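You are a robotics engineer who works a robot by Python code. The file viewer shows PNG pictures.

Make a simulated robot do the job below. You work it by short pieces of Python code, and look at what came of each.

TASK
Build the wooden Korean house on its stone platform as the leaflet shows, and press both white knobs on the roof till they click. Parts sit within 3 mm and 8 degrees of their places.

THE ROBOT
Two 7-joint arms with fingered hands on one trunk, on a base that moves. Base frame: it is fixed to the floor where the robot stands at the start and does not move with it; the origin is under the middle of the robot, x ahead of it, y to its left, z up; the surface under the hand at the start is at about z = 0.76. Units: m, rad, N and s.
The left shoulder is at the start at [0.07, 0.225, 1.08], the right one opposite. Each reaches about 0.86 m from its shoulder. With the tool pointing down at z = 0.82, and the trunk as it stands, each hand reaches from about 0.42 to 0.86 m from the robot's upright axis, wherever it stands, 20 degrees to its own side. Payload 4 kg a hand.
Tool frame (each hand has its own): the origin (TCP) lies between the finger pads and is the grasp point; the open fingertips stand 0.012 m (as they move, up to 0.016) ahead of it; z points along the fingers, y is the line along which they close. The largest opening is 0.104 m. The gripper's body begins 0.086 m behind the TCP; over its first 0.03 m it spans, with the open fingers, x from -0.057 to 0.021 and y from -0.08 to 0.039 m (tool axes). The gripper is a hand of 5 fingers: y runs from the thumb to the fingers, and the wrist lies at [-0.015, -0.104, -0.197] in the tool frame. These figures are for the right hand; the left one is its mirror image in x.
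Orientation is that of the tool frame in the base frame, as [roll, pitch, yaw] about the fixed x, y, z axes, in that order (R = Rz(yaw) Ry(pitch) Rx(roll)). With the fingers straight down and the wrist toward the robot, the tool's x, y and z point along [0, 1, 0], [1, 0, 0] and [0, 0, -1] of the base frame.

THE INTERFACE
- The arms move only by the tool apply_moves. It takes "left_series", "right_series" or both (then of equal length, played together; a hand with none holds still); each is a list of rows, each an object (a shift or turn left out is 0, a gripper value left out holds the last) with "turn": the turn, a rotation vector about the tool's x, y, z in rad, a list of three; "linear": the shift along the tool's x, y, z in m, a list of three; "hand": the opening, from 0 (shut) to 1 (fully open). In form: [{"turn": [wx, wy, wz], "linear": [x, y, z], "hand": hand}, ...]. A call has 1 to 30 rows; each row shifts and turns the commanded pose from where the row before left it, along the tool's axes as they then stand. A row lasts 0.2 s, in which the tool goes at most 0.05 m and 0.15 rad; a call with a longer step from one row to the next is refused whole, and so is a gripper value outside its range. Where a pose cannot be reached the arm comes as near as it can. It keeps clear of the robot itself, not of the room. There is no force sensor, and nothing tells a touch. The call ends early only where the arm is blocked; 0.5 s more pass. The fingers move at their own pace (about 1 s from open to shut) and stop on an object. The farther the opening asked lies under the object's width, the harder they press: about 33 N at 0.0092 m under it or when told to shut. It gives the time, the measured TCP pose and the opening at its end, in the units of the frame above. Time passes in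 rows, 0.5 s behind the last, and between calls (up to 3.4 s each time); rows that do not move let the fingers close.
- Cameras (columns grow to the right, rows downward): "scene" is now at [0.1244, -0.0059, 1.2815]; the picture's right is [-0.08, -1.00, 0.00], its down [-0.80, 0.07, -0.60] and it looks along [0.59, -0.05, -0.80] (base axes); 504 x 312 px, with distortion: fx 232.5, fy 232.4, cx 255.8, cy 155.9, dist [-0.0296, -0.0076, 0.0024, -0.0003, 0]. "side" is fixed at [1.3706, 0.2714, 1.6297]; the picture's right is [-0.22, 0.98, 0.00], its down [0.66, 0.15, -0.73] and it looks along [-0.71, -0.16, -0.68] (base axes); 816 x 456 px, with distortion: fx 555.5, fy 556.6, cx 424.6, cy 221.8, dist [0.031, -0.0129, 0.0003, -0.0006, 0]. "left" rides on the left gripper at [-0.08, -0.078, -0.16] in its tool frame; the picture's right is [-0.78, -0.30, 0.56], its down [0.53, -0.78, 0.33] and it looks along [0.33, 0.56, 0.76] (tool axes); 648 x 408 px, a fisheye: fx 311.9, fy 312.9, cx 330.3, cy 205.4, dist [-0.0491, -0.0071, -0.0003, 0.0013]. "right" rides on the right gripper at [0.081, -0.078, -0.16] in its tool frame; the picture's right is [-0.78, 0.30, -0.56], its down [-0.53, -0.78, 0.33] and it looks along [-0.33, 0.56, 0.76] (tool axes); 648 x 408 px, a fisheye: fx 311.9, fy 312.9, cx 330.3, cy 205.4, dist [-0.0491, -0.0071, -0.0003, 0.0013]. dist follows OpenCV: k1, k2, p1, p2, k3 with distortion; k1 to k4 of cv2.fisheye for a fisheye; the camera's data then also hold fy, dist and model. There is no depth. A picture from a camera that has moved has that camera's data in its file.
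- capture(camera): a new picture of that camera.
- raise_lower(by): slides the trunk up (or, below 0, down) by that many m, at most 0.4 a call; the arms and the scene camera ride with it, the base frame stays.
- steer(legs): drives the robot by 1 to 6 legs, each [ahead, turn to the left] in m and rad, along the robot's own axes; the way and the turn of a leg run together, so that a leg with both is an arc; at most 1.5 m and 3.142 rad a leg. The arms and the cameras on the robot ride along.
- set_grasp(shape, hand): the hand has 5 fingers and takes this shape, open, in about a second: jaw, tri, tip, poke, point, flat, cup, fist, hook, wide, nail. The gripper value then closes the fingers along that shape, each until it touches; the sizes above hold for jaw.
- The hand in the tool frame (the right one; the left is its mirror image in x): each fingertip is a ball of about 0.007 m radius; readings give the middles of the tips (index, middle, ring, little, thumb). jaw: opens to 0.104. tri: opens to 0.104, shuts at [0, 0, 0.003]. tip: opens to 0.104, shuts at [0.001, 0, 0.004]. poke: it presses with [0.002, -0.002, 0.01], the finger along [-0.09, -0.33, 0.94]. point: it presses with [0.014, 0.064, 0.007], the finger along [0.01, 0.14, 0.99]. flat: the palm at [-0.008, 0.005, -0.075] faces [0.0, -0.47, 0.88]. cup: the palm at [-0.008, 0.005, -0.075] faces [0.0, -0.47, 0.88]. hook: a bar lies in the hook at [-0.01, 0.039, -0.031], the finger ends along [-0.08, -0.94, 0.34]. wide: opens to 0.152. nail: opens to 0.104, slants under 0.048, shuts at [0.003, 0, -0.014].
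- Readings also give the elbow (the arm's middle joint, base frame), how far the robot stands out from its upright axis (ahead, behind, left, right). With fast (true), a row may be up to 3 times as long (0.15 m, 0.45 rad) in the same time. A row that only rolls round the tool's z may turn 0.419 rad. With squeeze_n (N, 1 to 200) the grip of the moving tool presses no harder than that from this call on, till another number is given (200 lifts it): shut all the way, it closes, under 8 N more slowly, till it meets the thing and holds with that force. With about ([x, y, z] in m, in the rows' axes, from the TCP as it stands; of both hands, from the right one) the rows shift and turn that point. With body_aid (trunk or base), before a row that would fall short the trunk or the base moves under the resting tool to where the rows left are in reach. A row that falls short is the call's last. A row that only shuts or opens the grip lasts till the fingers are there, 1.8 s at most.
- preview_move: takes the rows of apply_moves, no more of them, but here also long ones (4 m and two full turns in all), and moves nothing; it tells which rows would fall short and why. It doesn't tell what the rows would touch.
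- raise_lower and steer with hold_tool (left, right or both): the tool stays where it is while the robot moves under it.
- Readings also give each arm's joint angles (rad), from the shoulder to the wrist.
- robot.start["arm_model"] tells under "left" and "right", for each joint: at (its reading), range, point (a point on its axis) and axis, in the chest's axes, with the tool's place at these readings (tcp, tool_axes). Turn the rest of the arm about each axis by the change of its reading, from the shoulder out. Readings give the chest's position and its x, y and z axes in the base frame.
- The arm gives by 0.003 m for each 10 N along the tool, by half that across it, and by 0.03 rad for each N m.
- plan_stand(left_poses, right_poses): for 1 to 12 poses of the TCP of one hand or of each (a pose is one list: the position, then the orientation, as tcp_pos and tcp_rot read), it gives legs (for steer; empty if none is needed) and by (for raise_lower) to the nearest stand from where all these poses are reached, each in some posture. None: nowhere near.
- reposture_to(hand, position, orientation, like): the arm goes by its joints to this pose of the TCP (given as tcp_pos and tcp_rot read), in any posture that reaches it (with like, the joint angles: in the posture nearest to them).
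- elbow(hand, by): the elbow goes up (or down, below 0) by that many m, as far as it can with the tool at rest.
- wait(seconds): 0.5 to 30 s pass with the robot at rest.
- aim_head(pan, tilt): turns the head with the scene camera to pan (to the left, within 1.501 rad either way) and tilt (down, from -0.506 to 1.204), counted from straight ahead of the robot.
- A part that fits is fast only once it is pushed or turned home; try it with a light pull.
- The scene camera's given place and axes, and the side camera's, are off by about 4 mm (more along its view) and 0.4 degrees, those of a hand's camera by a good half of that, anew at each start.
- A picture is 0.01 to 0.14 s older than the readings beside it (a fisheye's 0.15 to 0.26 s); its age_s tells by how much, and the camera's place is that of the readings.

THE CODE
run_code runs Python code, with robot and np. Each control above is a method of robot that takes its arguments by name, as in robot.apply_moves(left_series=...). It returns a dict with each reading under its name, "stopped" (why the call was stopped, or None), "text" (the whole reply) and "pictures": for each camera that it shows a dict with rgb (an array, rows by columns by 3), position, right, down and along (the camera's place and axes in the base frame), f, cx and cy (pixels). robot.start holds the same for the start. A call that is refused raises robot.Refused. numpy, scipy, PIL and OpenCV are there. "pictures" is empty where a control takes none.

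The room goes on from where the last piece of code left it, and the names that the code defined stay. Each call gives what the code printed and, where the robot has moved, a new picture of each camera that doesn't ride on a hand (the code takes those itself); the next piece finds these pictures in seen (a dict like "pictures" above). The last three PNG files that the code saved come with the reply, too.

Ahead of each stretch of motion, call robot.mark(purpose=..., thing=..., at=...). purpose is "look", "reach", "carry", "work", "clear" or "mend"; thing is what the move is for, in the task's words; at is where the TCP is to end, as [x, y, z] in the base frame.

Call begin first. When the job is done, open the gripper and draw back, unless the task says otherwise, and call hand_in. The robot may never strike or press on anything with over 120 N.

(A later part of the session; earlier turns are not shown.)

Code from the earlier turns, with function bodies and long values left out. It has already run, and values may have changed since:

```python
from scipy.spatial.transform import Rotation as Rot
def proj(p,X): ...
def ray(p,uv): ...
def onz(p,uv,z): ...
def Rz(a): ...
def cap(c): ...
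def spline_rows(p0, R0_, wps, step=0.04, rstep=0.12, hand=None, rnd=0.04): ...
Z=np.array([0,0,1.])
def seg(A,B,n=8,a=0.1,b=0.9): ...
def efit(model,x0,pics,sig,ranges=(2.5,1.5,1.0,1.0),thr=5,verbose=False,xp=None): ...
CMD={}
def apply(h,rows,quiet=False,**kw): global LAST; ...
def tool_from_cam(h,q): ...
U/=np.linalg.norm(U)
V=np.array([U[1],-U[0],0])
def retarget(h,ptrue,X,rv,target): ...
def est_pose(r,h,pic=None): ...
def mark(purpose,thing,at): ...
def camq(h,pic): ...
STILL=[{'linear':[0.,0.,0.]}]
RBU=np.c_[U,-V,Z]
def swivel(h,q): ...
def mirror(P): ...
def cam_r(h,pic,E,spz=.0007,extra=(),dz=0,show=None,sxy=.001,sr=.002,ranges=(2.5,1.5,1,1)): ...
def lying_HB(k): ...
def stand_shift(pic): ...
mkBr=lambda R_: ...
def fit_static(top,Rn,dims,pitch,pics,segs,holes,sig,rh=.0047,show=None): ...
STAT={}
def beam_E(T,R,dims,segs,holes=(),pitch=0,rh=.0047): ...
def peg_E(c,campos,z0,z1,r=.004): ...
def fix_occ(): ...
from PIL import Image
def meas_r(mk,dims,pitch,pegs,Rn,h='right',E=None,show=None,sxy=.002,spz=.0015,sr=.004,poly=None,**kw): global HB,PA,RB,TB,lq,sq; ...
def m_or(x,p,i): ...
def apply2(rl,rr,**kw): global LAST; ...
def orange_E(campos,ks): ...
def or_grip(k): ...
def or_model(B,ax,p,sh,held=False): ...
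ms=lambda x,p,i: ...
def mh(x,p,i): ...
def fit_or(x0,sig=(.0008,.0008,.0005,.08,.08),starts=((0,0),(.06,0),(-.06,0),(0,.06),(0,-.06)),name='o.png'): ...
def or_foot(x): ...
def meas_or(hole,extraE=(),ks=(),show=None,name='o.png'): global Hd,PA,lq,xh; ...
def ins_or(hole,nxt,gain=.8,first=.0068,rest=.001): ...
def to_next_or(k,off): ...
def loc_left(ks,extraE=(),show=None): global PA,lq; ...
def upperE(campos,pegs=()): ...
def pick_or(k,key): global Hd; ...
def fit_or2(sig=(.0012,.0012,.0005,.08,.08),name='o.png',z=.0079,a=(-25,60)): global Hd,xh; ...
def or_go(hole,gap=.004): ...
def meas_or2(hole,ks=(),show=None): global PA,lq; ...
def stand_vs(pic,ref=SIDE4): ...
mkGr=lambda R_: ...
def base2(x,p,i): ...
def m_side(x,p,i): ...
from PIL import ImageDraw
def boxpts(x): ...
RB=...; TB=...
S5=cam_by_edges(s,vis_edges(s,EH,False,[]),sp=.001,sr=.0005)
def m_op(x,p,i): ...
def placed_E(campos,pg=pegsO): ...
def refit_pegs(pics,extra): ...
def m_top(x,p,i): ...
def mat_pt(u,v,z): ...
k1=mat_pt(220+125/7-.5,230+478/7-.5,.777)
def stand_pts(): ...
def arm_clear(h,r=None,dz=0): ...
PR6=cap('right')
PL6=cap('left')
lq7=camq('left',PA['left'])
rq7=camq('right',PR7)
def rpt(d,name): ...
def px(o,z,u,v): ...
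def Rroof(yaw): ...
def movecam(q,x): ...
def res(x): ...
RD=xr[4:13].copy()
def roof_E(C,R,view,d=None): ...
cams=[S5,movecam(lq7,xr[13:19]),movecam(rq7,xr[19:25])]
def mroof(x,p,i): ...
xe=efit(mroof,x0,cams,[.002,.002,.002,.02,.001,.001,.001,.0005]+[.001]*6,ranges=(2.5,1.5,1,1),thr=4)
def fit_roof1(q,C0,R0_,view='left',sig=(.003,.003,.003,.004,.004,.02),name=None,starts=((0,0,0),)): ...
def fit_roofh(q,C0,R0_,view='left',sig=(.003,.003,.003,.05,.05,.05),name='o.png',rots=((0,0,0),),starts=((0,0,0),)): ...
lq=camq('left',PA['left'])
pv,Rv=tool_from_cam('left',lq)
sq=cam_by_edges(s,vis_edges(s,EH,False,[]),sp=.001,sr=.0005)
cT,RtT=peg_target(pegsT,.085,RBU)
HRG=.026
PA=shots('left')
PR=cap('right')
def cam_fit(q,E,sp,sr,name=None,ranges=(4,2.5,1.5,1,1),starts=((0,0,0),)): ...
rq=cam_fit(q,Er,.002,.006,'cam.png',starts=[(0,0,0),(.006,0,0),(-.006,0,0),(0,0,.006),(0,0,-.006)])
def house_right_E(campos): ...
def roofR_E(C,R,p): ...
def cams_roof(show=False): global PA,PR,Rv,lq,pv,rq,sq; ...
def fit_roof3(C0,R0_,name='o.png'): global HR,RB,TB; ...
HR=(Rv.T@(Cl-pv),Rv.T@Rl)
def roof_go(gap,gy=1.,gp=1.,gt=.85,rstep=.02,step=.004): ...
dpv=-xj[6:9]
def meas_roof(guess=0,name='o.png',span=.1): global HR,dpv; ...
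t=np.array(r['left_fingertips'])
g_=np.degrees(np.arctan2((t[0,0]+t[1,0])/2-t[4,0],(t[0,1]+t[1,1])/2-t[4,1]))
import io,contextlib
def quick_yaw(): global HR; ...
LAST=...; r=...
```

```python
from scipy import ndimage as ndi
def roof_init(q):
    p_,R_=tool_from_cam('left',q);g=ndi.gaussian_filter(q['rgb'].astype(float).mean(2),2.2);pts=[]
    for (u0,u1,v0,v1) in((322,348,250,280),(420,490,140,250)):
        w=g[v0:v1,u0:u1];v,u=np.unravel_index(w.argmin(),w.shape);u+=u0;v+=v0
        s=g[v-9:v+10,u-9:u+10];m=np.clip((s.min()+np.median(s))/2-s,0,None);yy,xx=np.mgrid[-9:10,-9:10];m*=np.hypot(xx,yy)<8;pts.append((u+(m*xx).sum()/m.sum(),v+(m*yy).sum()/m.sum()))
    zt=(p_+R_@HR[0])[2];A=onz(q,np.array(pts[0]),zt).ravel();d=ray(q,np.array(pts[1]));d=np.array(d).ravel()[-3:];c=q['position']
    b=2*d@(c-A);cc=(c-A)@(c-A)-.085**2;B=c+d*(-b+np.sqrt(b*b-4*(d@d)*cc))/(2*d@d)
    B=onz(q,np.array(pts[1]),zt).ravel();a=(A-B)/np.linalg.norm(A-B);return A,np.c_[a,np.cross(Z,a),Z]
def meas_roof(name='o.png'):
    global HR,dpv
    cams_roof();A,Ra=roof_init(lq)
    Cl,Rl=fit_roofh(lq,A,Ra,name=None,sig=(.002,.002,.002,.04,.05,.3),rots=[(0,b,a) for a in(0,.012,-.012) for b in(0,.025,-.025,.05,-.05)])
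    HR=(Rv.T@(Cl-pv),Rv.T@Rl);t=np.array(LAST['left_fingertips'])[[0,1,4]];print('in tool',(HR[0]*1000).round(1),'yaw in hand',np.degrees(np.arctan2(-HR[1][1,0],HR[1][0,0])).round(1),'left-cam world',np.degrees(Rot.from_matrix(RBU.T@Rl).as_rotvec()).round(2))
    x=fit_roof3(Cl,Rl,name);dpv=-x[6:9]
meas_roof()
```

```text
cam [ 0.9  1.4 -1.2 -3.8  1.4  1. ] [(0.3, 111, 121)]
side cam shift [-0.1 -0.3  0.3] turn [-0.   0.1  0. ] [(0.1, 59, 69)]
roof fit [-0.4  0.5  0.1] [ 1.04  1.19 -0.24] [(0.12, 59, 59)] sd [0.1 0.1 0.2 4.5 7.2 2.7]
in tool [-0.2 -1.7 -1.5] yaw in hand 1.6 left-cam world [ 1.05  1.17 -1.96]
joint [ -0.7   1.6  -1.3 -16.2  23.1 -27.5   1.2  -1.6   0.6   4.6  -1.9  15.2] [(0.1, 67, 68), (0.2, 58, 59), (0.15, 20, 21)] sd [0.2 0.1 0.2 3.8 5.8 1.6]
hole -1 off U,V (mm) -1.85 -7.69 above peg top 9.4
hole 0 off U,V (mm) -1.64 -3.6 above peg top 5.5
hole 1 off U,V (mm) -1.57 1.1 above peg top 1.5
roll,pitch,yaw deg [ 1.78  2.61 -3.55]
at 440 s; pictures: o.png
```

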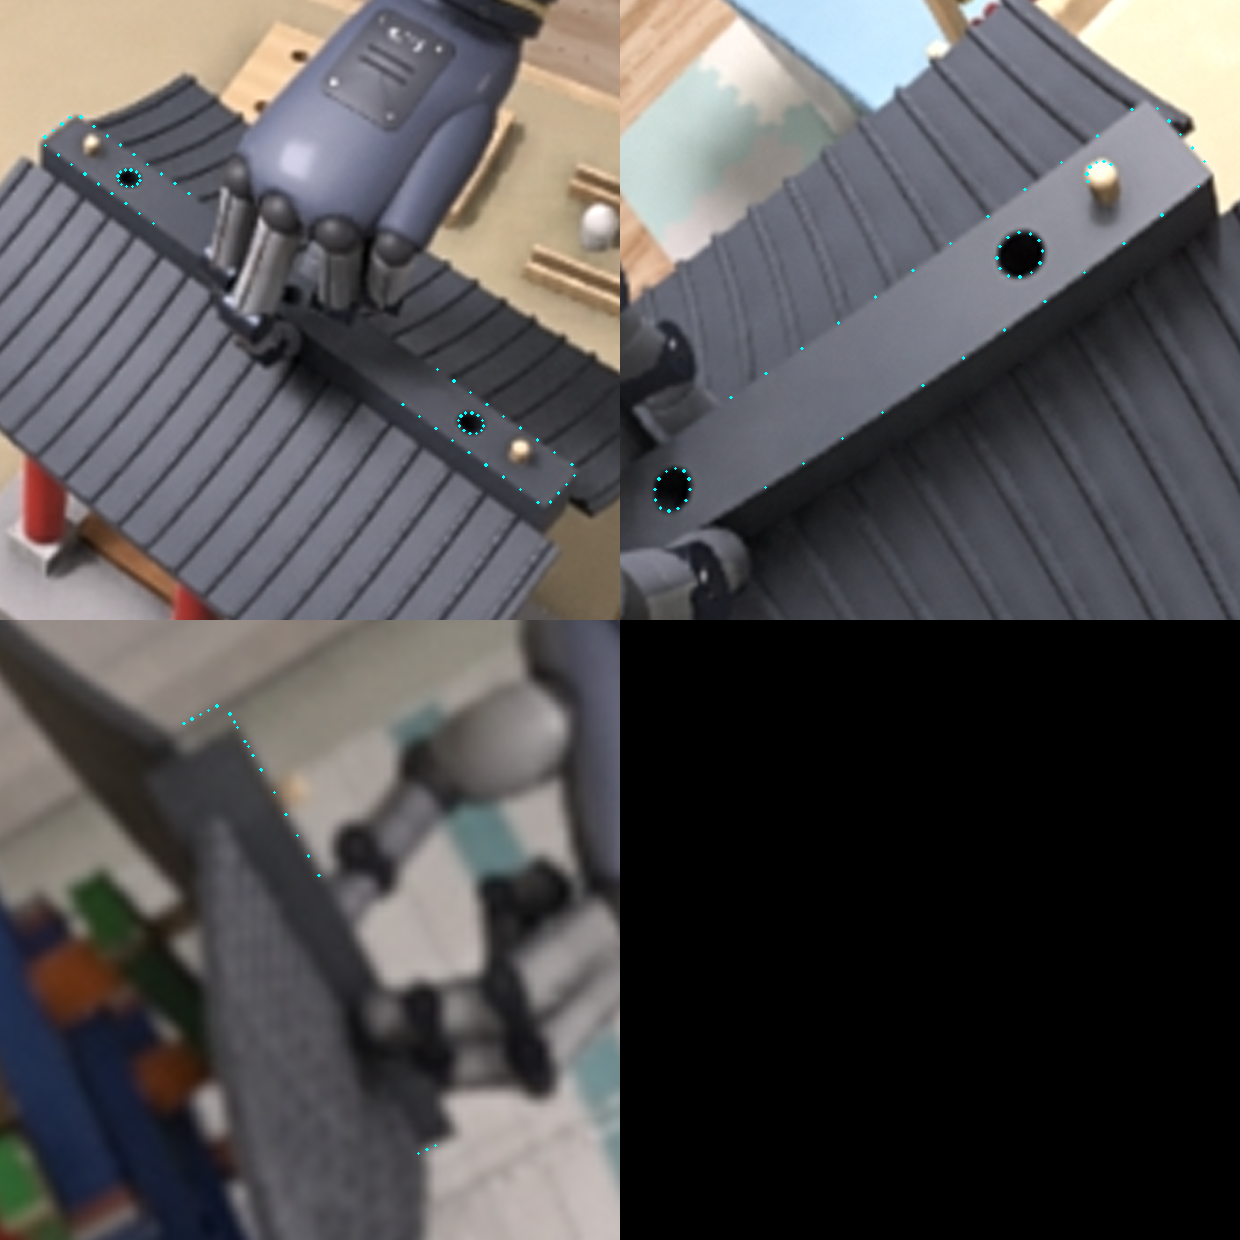

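```python
def track():
    a=cap('left');b=cap('side');q=camq('left',a);A,Ra=roof_init(q)
    with contextlib.redirect_stdout(io.StringIO()):
        Cl,Rl=fit_roofh(q,A,Ra,name=None,sig=(.002,.002,.002,.04,.05,.3),rots=[(0,b_,0) for b_ in(0,.03,-.03)]);r1=efit.rms
        s=dict(sq);s['rgb']=b['rgb'];s={k:v for k,v in s.items() if k in('rgb','position','right','down','along','f','fy','cx','cy','dist','model')}
        Cs,Rs=fit_roofh(s,Cl,Rl,view='side',name=None,sig=(.002,.002,.0002,.002,.002,.1),rots=[(0,0,w) for w in(0,.025,-.025,.05,-.05)]);r2=efit.rms
    f=lambda R: np.degrees(Rot.from_matrix(RBU.T@R).as_rotvec()).round(2)
    print('L age',a['age_s'],f(Rl),((Cl-cT)@np.c_[U,V,Z]*1000).round(1),'| S age',b['age_s'],f(Rs)[2],((Cs-cT)@np.c_[U,V]*1000).round(1),r1,r2)
track()
for dt in(.5,.6,.5,.75,.5):
    r=robot.wait(seconds=dt);LAST=r;print(r['time'],end=' ');track()
```

```text
L age 0.215 [ 0.99  1.17 -1.97] [-1.6 -1.1 32.7] | S age 0.041 -4.45 [ 0.  -1.4] [(0.18, 59, 59)] [(0.1, 67, 68)]
440.0 L age 0.195 [ 1.32  1.64 -4.26] [-1.2 -1.3 32.8] | S age 0.021 -4.33 [-0.  -1.5] [(0.19, 58, 59)] [(0.1, 67, 68)]
440.6 L age 0.198 [ 1.32  1.58 -4.26] [-1.1 -1.3 32.8] | S age 0.024 -4.34 [-0.  -1.4] [(0.12, 59, 59)] [(0.09, 67, 68)]
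441.1 L age 0.21 [ 1.45  1.57 -4.27] [-1.1 -1.3 32.7] | S age 0.036 -4.35 [-0.  -1.5] [(0.12, 58, 59)] [(0.09, 68, 68)]
441.9 L age 0.214 [ 1.48  1.59 -4.27] [-1.1 -1.3 32.7] | S age 0.04 -4.33 [-0.  -1.5] [(0.12, 58, 59)] [(0.1, 67, 68)]
442.4 L age 0.193 [ 1.47  1.54 -4.25] [-1.2 -1.3 32.8] | S age 0.019 -4.37 [-0.  -1.5] [(0.19, 58, 59)] [(0.1, 67, 68)]
at 442 s; pictures: scene, side
```

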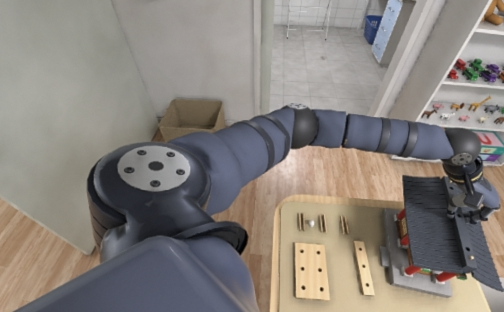

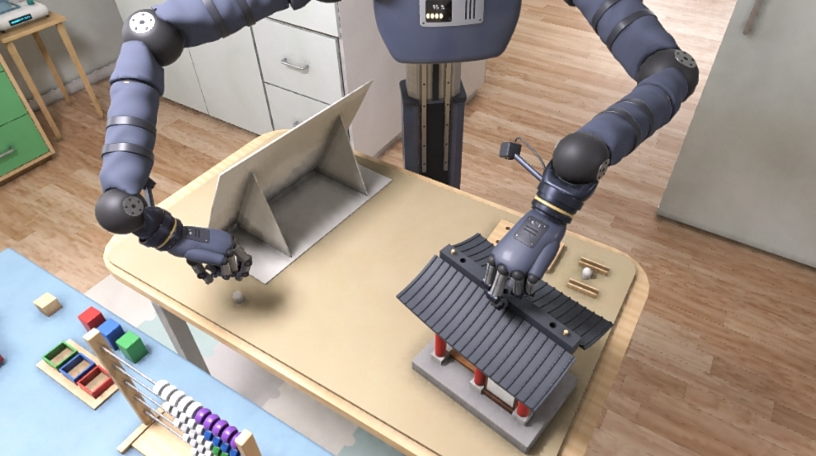

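```python
meas_roof(None)
r=roof_go(.005,gy=.95,rstep=.015);meas_roof()
```

```text
cam [ 0.7  1.3 -1.4 -3.4  1.8  0.7] [(0.3, 115, 121)]
side cam shift [-0.2 -0.2  0.2] turn [-0.  0.  0.] [(0.11, 58, 69)]
roof fit [-0.4  0.4  0. ] [ 1.42  1.62 -0.44] [(0.15, 58, 59)] sd [0.1 0.1 0.2 4.6 7.5 2.7]
in tool [ 0.2 -1.8 -1.6] yaw in hand -0.7 left-cam world [ 1.48  1.57 -4.26]
joint [ 1.3  1.1  1.2 -7.2 -2.6  0.2 -1.3 -1.  -1.2  3.1 -0.  -1.2] [(0.1, 68, 68), (0.19, 58, 59), (0.1, 21, 21)] sd [0.2 0.1 0.2 3.9 5.7 1.4]
hole -1 off U,V (mm) -0.57 -6.53 above peg top 10.8
hole 0 off U,V (mm) -0.38 -1.35 above peg top 8.0
hole 1 off U,V (mm) -0.34 4.43 above peg top 5.2
roll,pitch,yaw deg [ 1.14  1.85 -4.26]
t 444.2 cmd [0.818  0.2689 0.995 ] dev(mm) [ 1.9 -0.5 -1. ] rot(mrad) [ 4. -1. -3.] open 0.0159 stopped None q [1.17, 0.38, -1.27, 1.36, 1.08, -0.92, 0.11]
cam [ 1.1  0.9 -1.3 -3.8  0.8  1.4] [(0.28, 113, 121)]
side cam shift [-0.2 -0.3  0.2] turn [-0.   0.1  0. ] [(0.1, 56, 66)]
roof fit [-0.2  0.6 -0.2] [-0.69 -0.22  0.58] [(0.11, 59, 59)] sd [0.1 0.1 0.2 4.5 7.7 2.7]
in tool [-0.1 -2.  -1.4] yaw in hand -0.3 left-cam world [-0.69 -0.22  0.17]
joint [ 1.1 -0.3 -0.8 -9.3 -8.1 -0.1 -1.   0.2  0.7  3.9  1.3 -0.9] [(0.1, 67, 68), (0.19, 59, 59), (0.3, 20, 21)] sd [0.2 0.1 0.2 3.7 6.1 1.5]
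hole -1 off U,V (mm) -0.66 1.93 above peg top 4.5
hole 0 off U,V (mm) -0.2 0.58 above peg top 4.5
hole 1 off U,V (mm) 0.13 -0.17 above peg top 4.4
roll,pitch,yaw deg [-1.34  0.04  0.17]
at 444 s; pictures: scene, side, o.png
```

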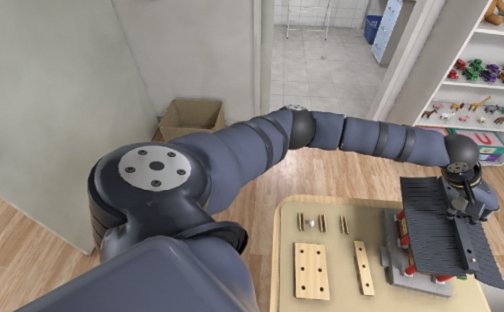

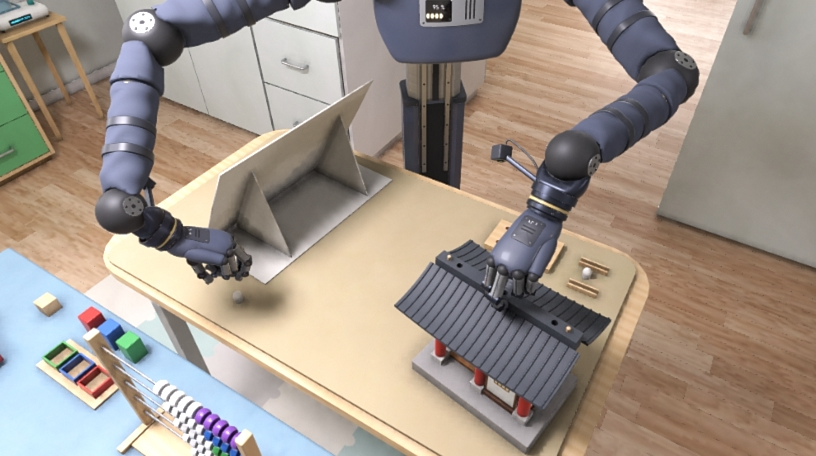

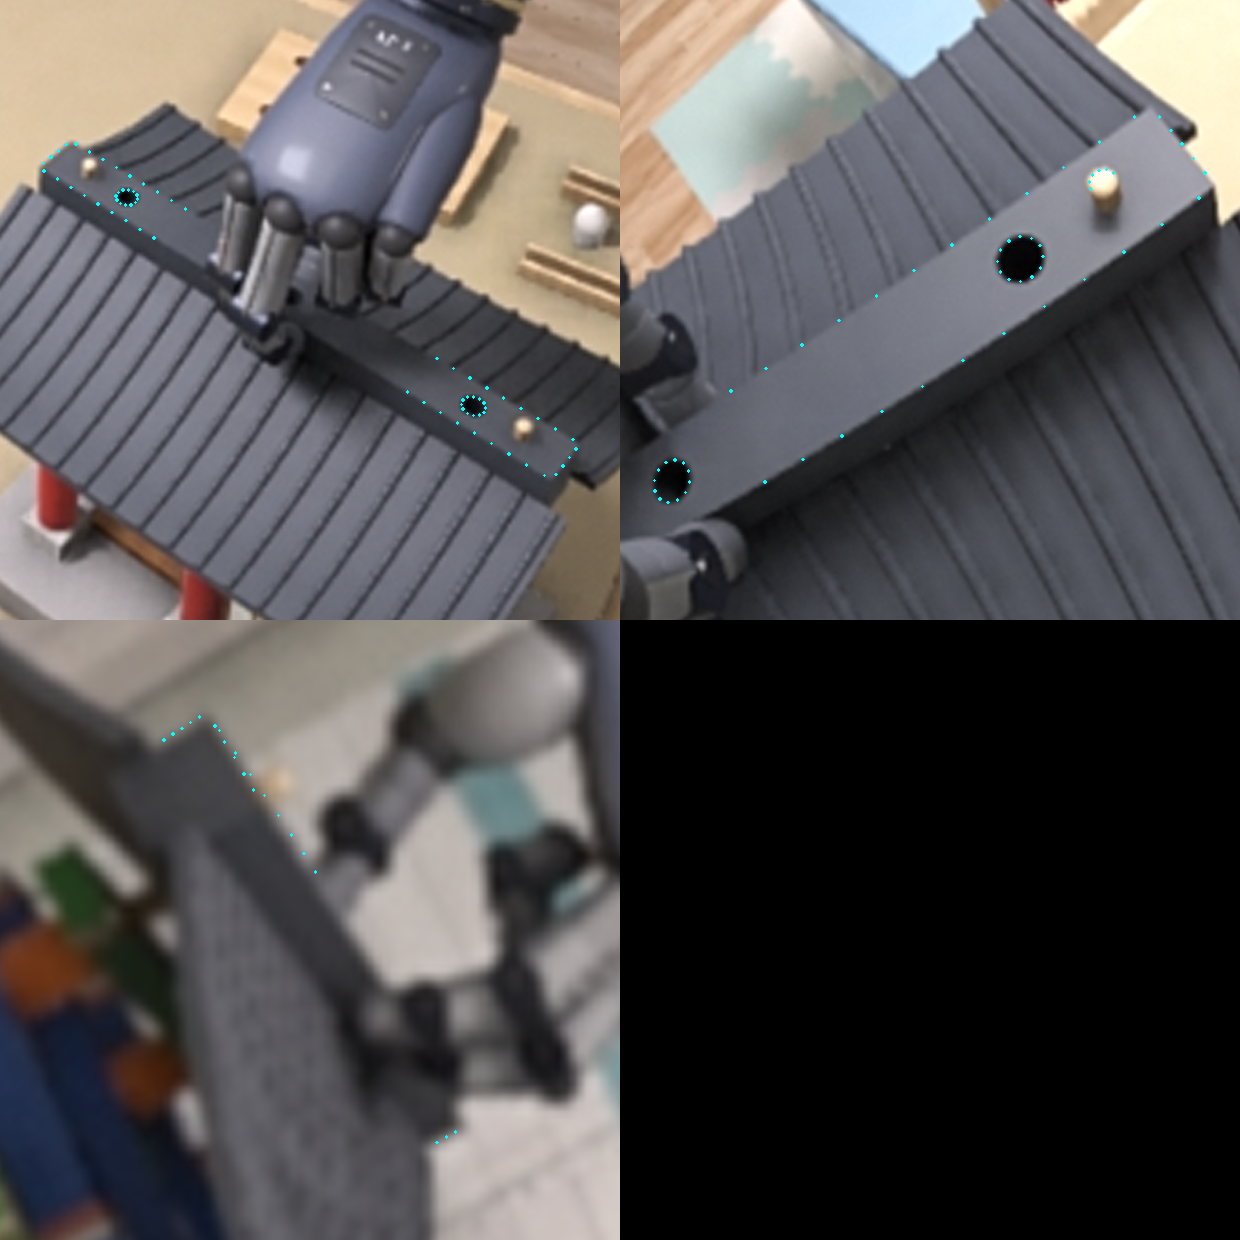

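```python
bot=TB-RB[:,2]*HRG;rv=Rot.from_matrix(RB@RtT.T).as_rotvec();rv[2]*=.8;rv[:2]*=.7
p,R=CMD['left'];dz0=(est_pose(LAST,'left')[0]-p)[2];t_=np.r_[cT[:2]+.3*(bot-cT)[:2],bot[2]-.001]
p1,R1=retarget('left',pv+dpv,bot,rv,t_);p2=p1-Z*(t_[2]-cT[2]+.006)
mark('carry','roof',p2-Z*.007)
r=apply('left',spline_rows(p,R,[(p1,R1)],step=.002,rstep=.015,rnd=0)+spline_rows(p1,R1,[(p2,R1)],step=.0035,rnd=0)+STILL)
print('extra dz',((est_pose(r,'left')[0]-p2)[2]-dz0)*1000);meas_roof()
```

```text
t 445.9 cmd [0.8179 0.269  0.9845] dev(mm) [ 1.  -1.6 -0.6] rot(mrad) [-1. -5. -4.] open 0.0159 stopped None q [1.16, 0.37, -1.27, 1.34, 1.08, -0.91, 0.09]
extra dz 0.38322774734467213
cam [ 0.6  0.9 -1.3 -3.4 -0.2  1. ] [(0.3, 117, 121)]
side cam shift [-0.2 -0.3  0.1] turn [-0.   0.1  0. ] [(0.1, 53, 64)]
roof fit [-0.3  0.5 -0. ] [ 0.11 -0.25  0.58] [(0.19, 59, 59)] sd [0.2 0.1 0.2 4.7 7.9 2.8]
in tool [-0.2 -1.9 -1.4] yaw in hand 0.0 left-cam world [ 0.11 -0.26 -0.18]
joint [ 1.4 -1.2 -0.  -3.9 -6.2  7.  -1.4  1.2  0.1  2.9  0.5 -5.9] [(0.1, 68, 68), (0.19, 58, 59), (0.2, 19, 21)] sd [0.2 0.1 0.3 3.8 6.1 1.6]
hole -1 off U,V (mm) -1.03 2.17 above peg top -5.9
hole 0 off U,V (mm) -0.57 0.74 above peg top -5.6
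hole 1 off U,V (mm) -0.25 -0.09 above peg top -5.2
roll,pitch,yaw deg [-0.31 -0.23  0.22]
at 446 s; pictures: scene, side, o.png
```

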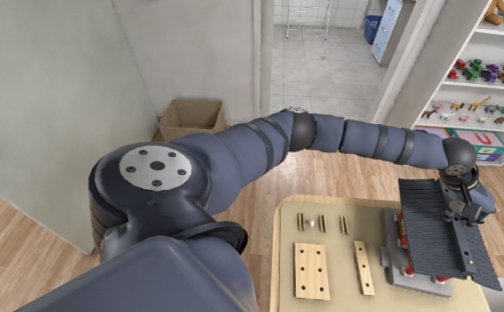

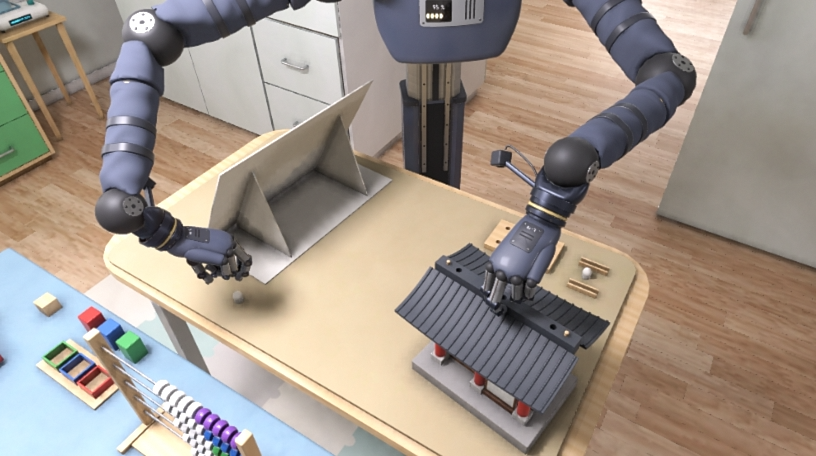

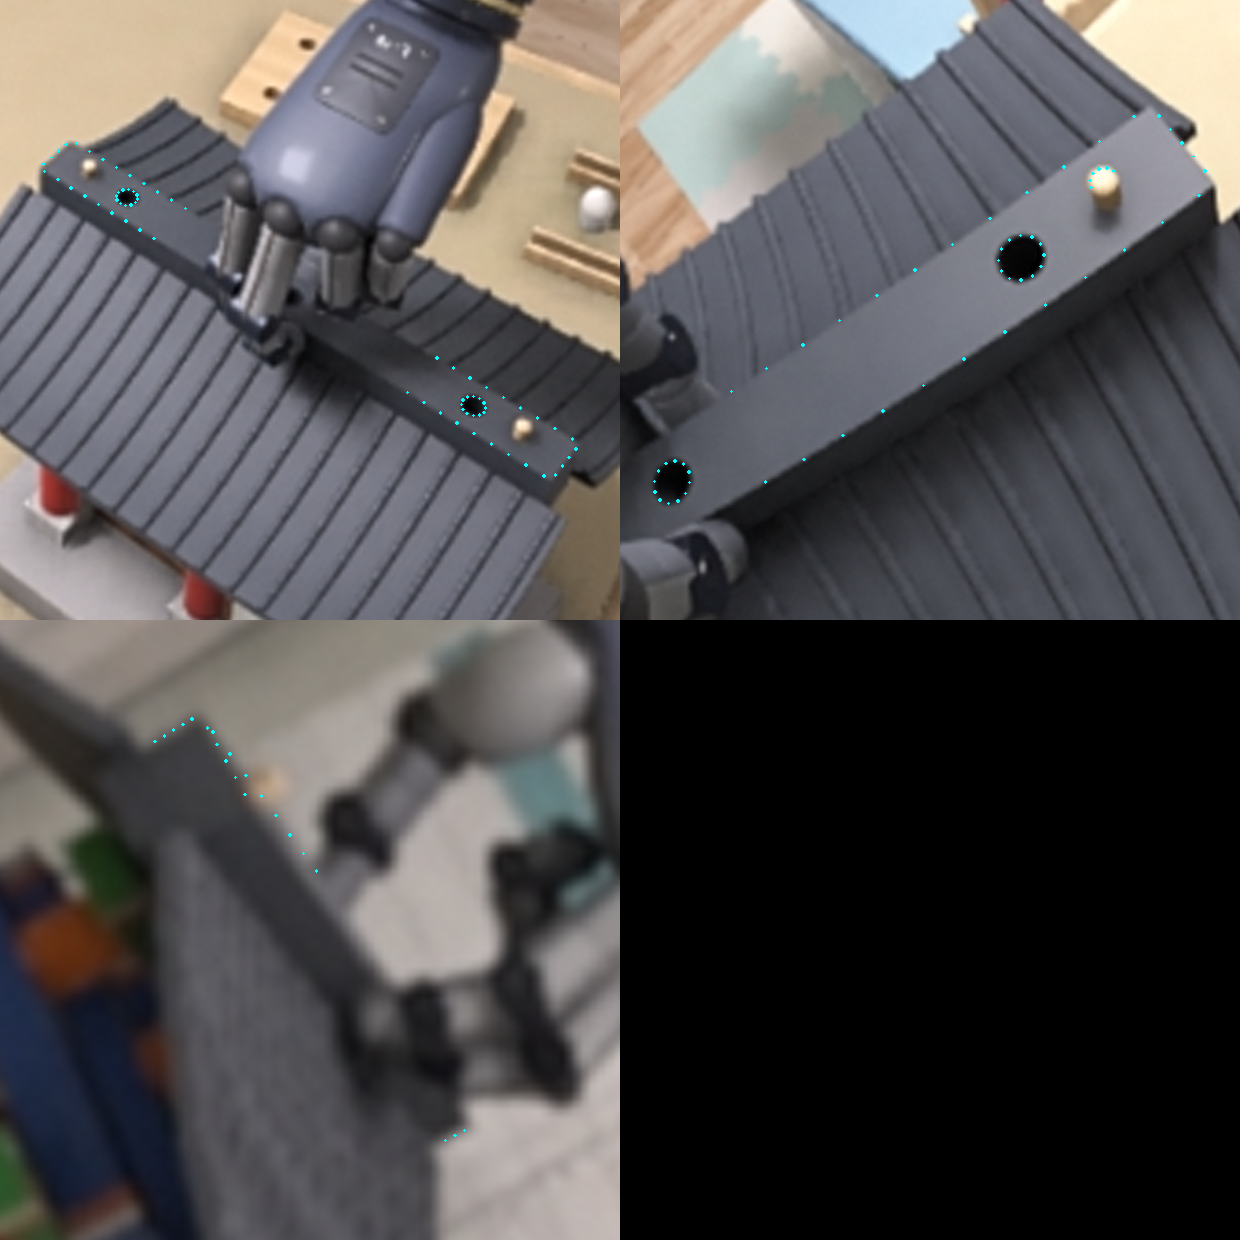

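```python
p,R=CMD['left'];p2=p-Z*.0085
r=apply('left',spline_rows(p,R,[(p2,R)],step=.003,rnd=0)+STILL)
print('extra dz',((est_pose(r,'left')[0]-p2)[2]-dz0)*1000);meas_roof();print(TB)
Image.fromarray(PR['rgb'][40:190,460:610]).resize((1050,1050),Image.BICUBIC).save('r.png')
```

```text
t 446.8 cmd [0.8179 0.269  0.976 ] dev(mm) [ 0.4 -0.8  1.9] rot(mrad) [-2. -7. -4.] open 0.0167 stopped None q [1.15, 0.37, -1.28, 1.34, 1.08, -0.89, 0.08]
extra dz 2.8828510641590865
cam [ 0.5  0.9 -1.3 -3.6 -0.2  0.7] [(0.33, 115, 121)]
side cam shift [-0.3 -0.3  0.1] turn [-0.   0.1  0. ] [(0.1, 50, 61)]
roof fit [-0.4  0.4  0.1] [ 0.12 -0.09  0.51] [(0.11, 59, 59)] sd [0.1 0.1 0.2 4.4 7.2 2.7]
in tool [-0.3 -1.5 -1.4] yaw in hand 0.5 left-cam world [ 0.12 -0.09  0.35]
joint [ 2.  -0.8  1.3 -7.2 -4.5  1.5 -1.9  0.9 -1.4  3.6  0.4 -2.3] [(0.1, 68, 68), (0.11, 59, 59), (0.2, 18, 21)] sd [0.2 0.1 0.2 3.6 6.  1.5]
hole -1 off U,V (mm) -0.84 2.15 above peg top -10.7
hole 0 off U,V (mm) -0.39 0.41 above peg top -10.9
hole 1 off U,V (mm) -0.06 -0.72 above peg top -11.1
roll,pitch,yaw deg [-0.3   0.15  0.43]
[0.81774978 0.26818412 0.97959279]
at 447 s; pictures: scene, side, o.png, r.png
```

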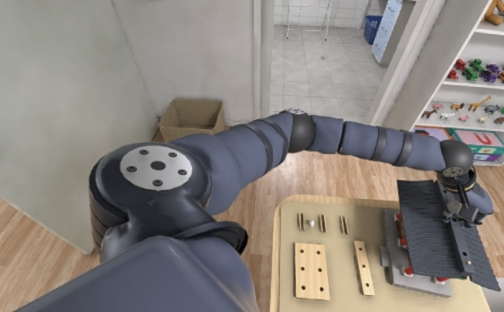

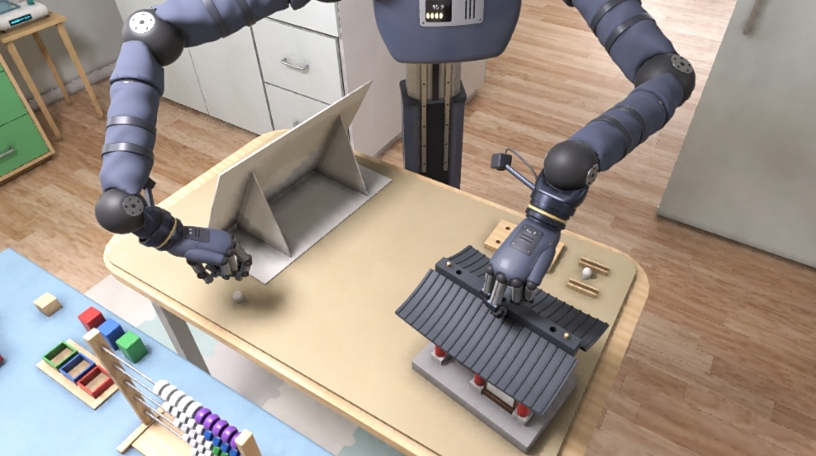

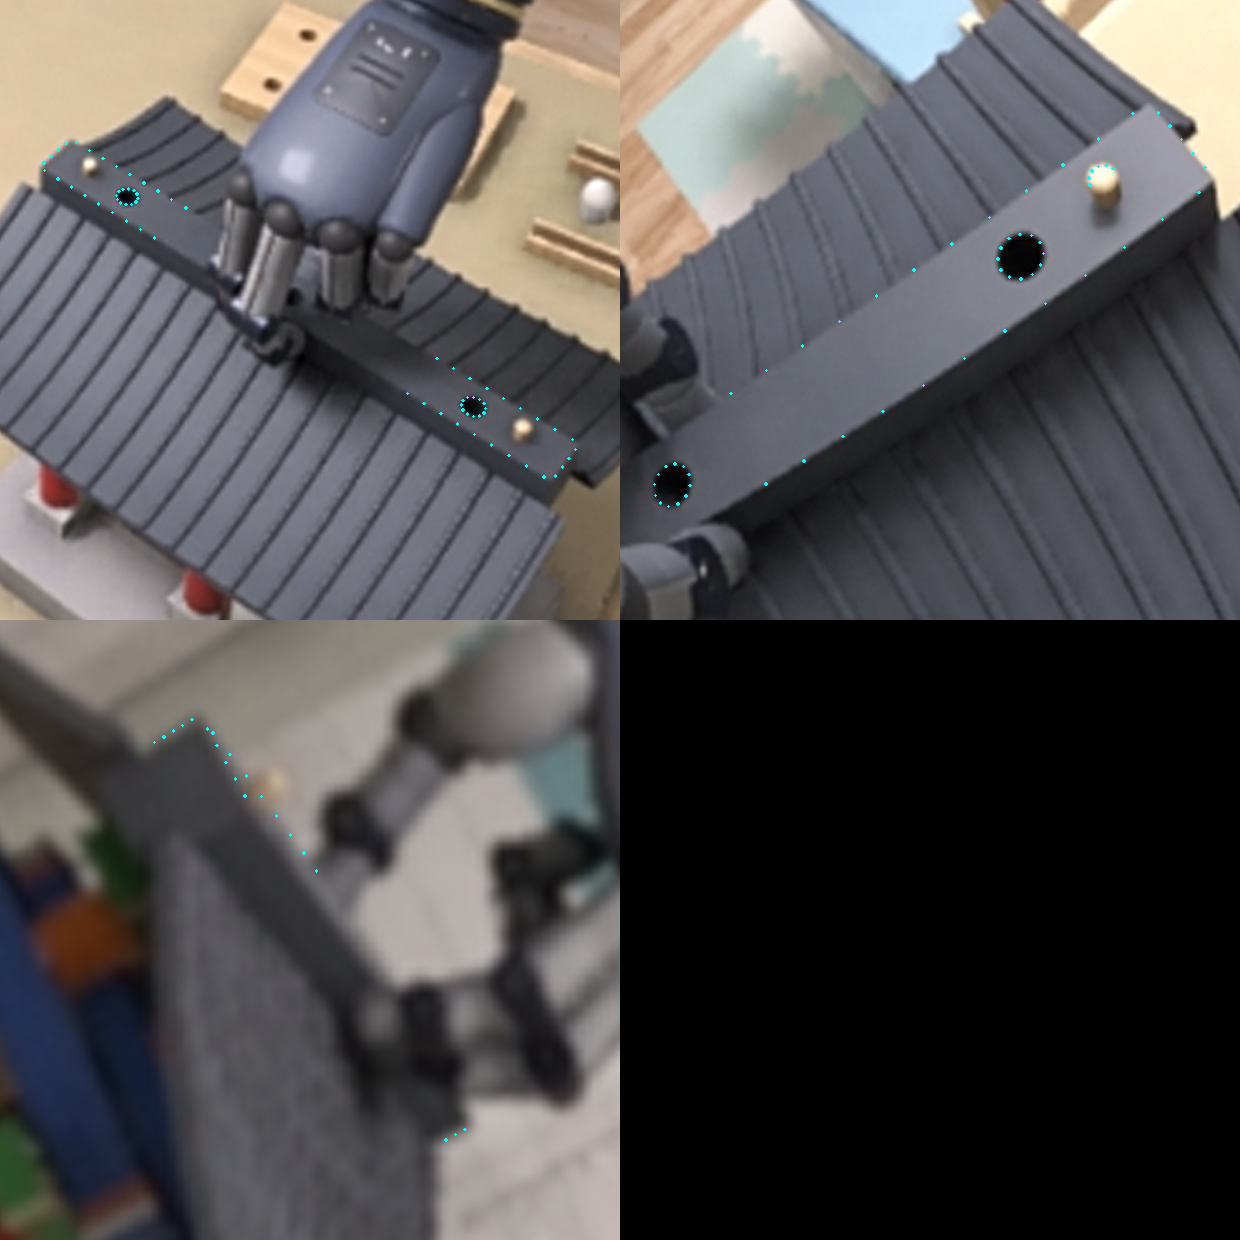

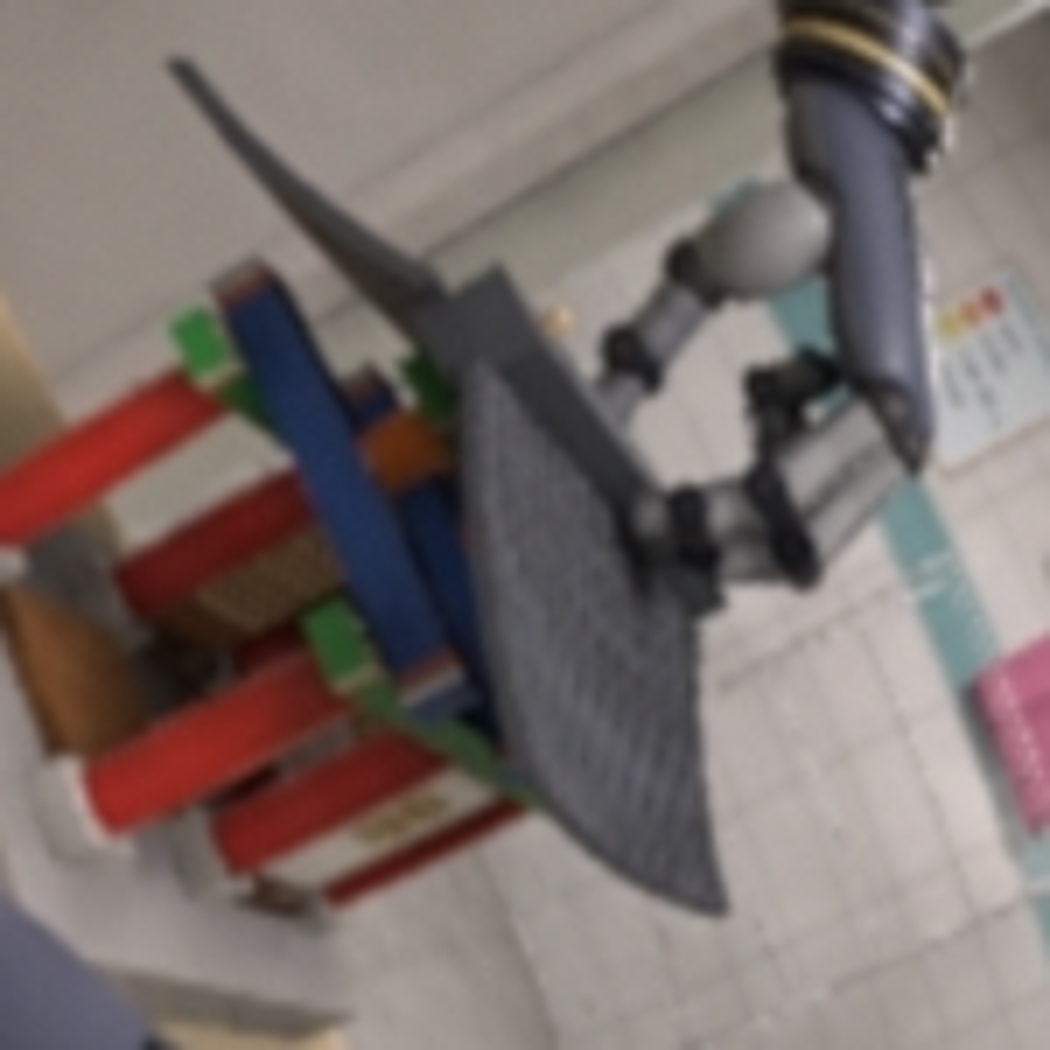

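```python
def draw_pts(q,box,z,sets,gamma=.6,name='a.png'):
    u0,v0,u1,v1=box;a=(255*(q['rgb'][v0:v1,u0:u1]/255.)**gamma).astype(np.uint8);im=Image.fromarray(a).resize(((u1-u0)*z,(v1-v0)*z),Image.BICUBIC);d=ImageDraw.Draw(im)
    for X,col in sets:
        for u,v in proj(q,X[:,:3]): u=(u-u0+.5)*z;v=(v-v0+.5)*z;d.ellipse([u-2,v-2,u+2,v+2],fill=col)
    im.save(name)
a,b,n=RB.T;P=lambda i,j,k: TB+a*i+b*j+n*k;w,Lr=RD[:2];tg=STAT['g3'][0]-U*.106
draw_pts(rq,(505,68,550,113),24,[(seg(P(-Lr,w,-.026),P(-Lr,-w,-.026),6,0,1),'cyan'),(seg(P(-Lr,w,-.028),P(-Lr,-w,-.028),6,0,1),'red'),(seg(P(-Lr,w,0),P(-Lr,w,-.028),8,0,1),'yellow'),(np.concatenate([seg(tg-V*.009,tg+V*.009,5,0,1),seg(tg-V*.009,tg-V*.009-Z*.012,4,0,1)]),'white')])
C0=xe[:3];R0r=Rroof(xe[3]);P=lambda i,j,k: C0+R0r@np.array([i,j,k])
draw_pts(S5,(372,315,412,350),26,[(seg(P(Lr,w,-.026),P(Lr,-w,-.026),6,0,1),'cyan'),(seg(P(Lr,w,-.028),P(Lr,-w,-.028),6,0,1),'red'),(seg(P(Lr,w,0),P(Lr,w,-.028),8,0,1),'yellow')],name='b.png')
draw_pts(cams[2],(285,85,335,130),22,[(seg(P(-Lr,w,-.026),P(-Lr,-w,-.026),6,0,1),'cyan'),(seg(P(-Lr,w,-.028),P(-Lr,-w,-.028),6,0,1),'red'),(seg(P(-Lr,w,0),P(-Lr,w,-.028),8,0,1),'yellow')],gamma=.45,name='c.png')
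```

```text
at 447 s; pictures: a.png, b.png, c.png
```

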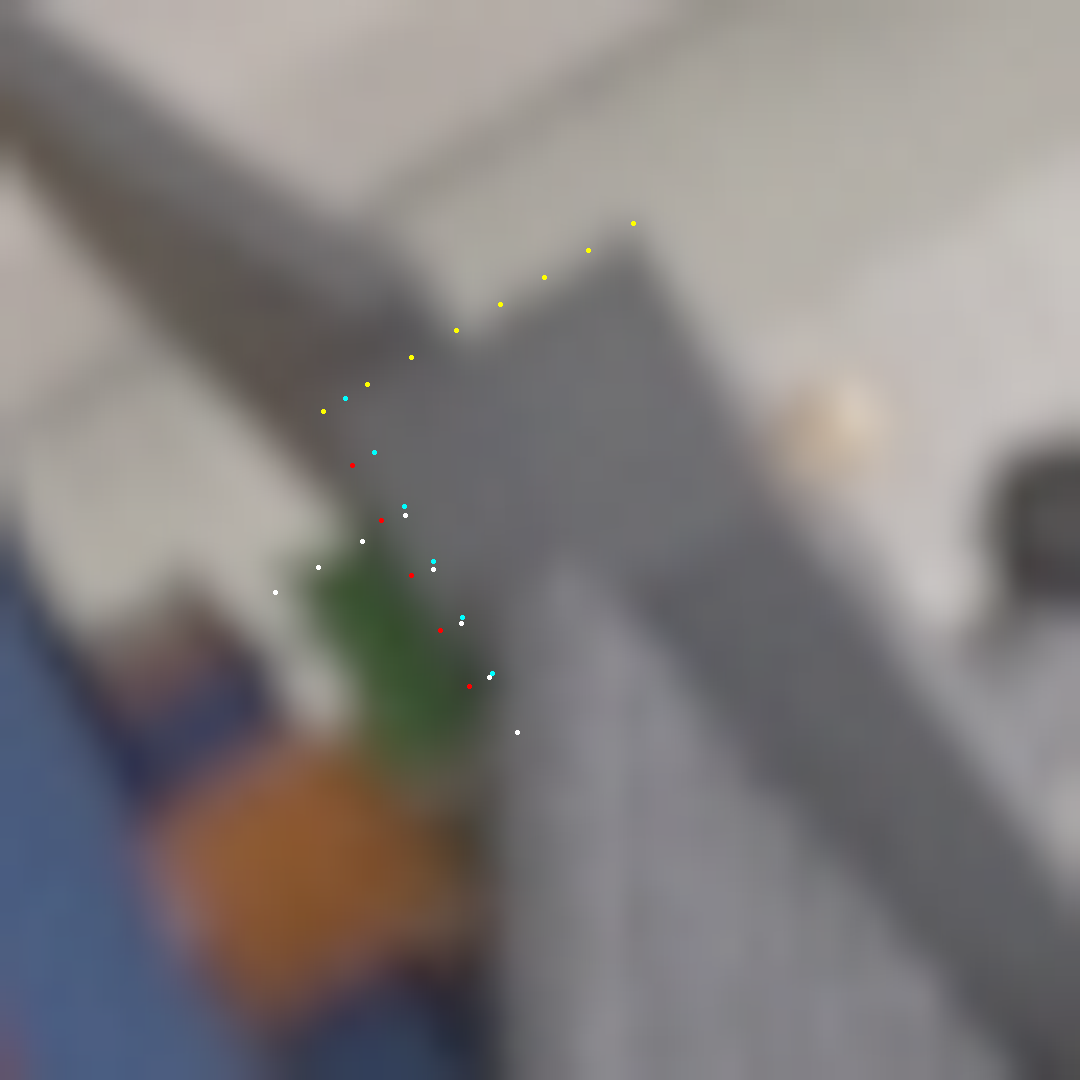

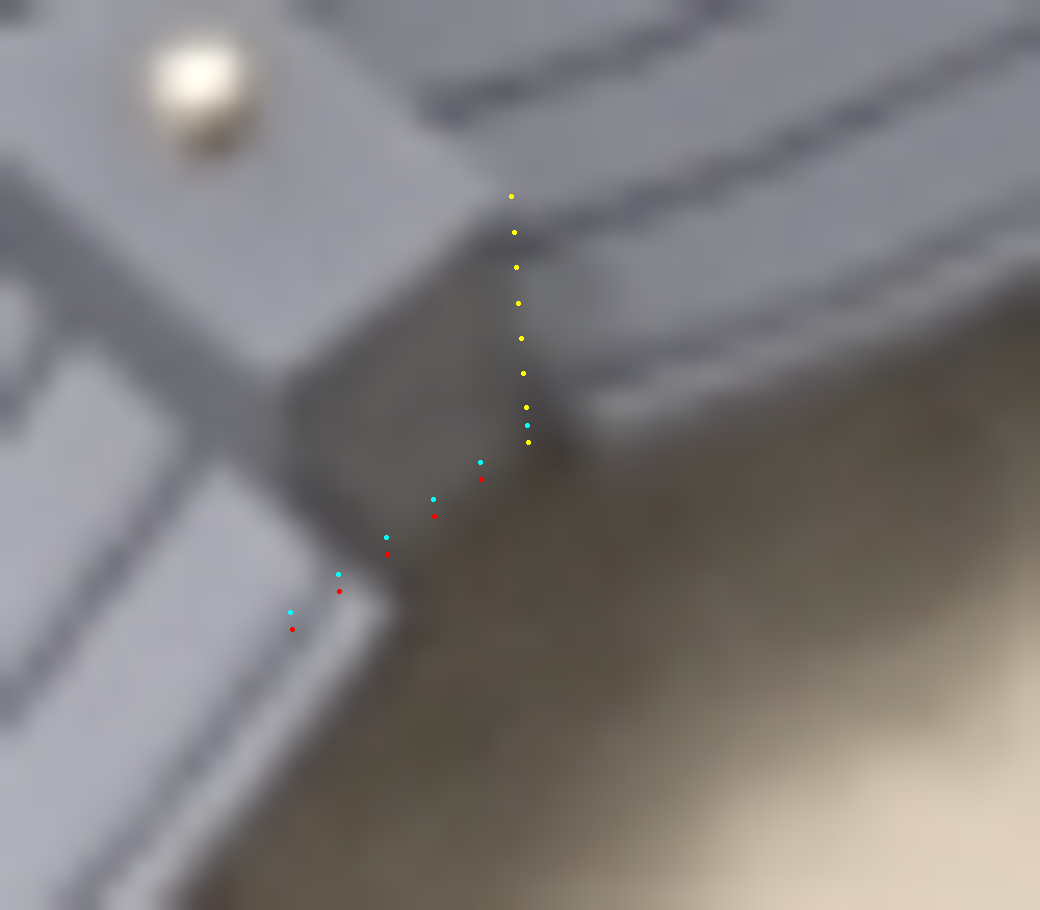

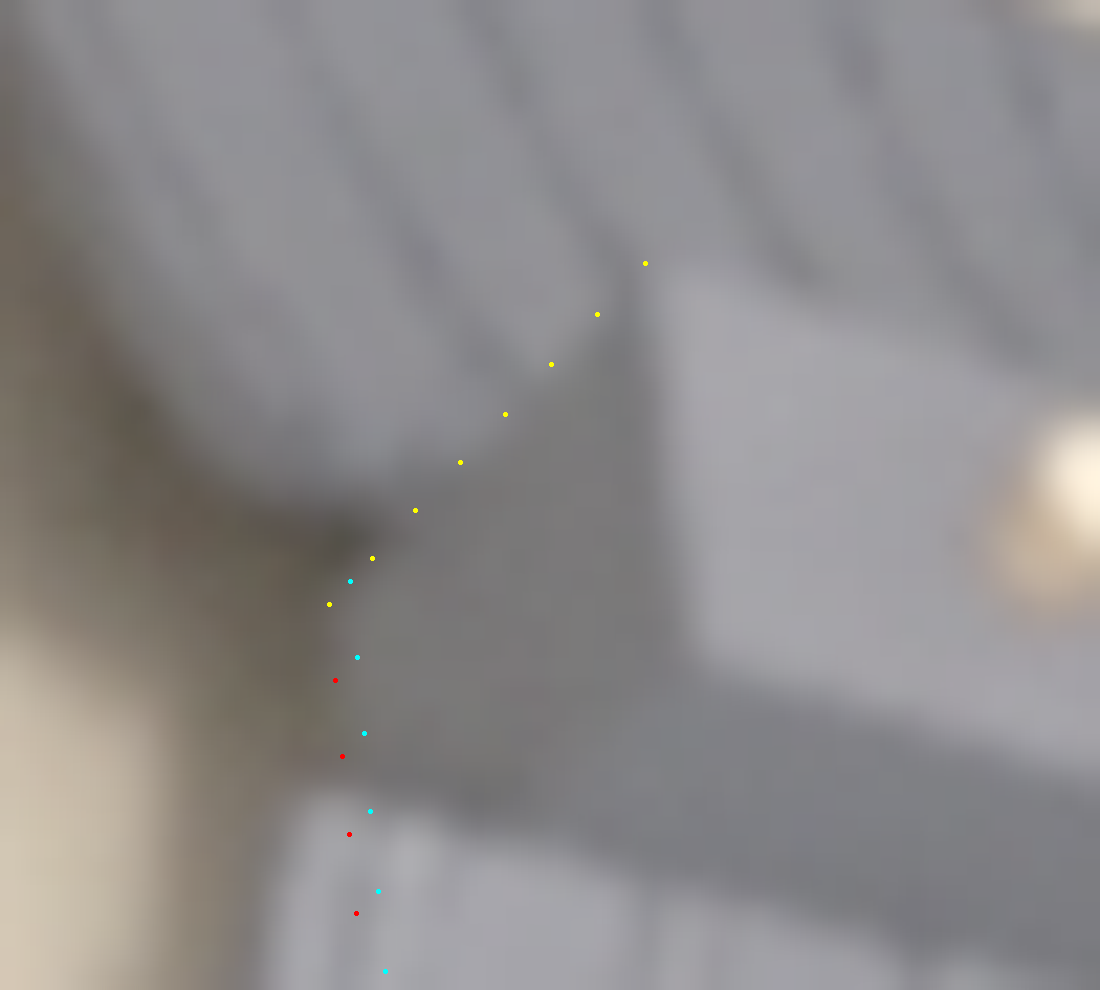

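```python
HRG=.028;ROOF=(TB.copy(),RB.copy())
k1g=np.r_[k1[:2],.778];k2g=np.array([.540,.424,.778])
ims=[]
for q,k in((rq7,k1g),(camq('right',PR6),k1g),(lq7,k1g),(camq('left',PL6),k1g),(sq,k1g),(sq,k2g),(rq,k2g),(S5,k2g)):
    u,v=proj(q,k[None])[0].round().astype(int);h_=20 if len(ims)<1 else 14
    a=q['rgb'][v-h_:v+h_,u-h_:u+h_].astype(float);a=np.clip((a-a.min())/(a.max()-a.min()),0,1)*255;ims.append(np.array(Image.fromarray(a.astype(np.uint8)).resize((400,400),Image.BICUBIC)))
    d=q['position']-k;print((u,v),'dist',np.linalg.norm(d).round(3),'elev',np.degrees(np.arcsin(d[2]/np.linalg.norm(d))).round(0))
Image.fromarray(np.concatenate([np.concatenate(ims[:4],1),np.concatenate(ims[4:],1)],0)).save('a.png')
```

```text
(np.int64(263), np.int64(263)) dist 0.266 elev 65.0
(np.int64(225), np.int64(279)) dist 0.376 elev 73.0
(np.int64(473), np.int64(91)) dist 0.345 elev 47.0
(np.int64(489), np.int64(148)) dist 0.439 elev 58.0
(np.int64(237), np.int64(298)) dist 1.171 elev 47.0
(np.int64(585), np.int64(272)) dist 1.201 elev 45.0
(np.int64(427), np.int64(41)) dist 0.839 elev 17.0
(np.int64(585), np.int64(272)) dist 1.201 elev 45.0
at 447 s; pictures: a.png
```

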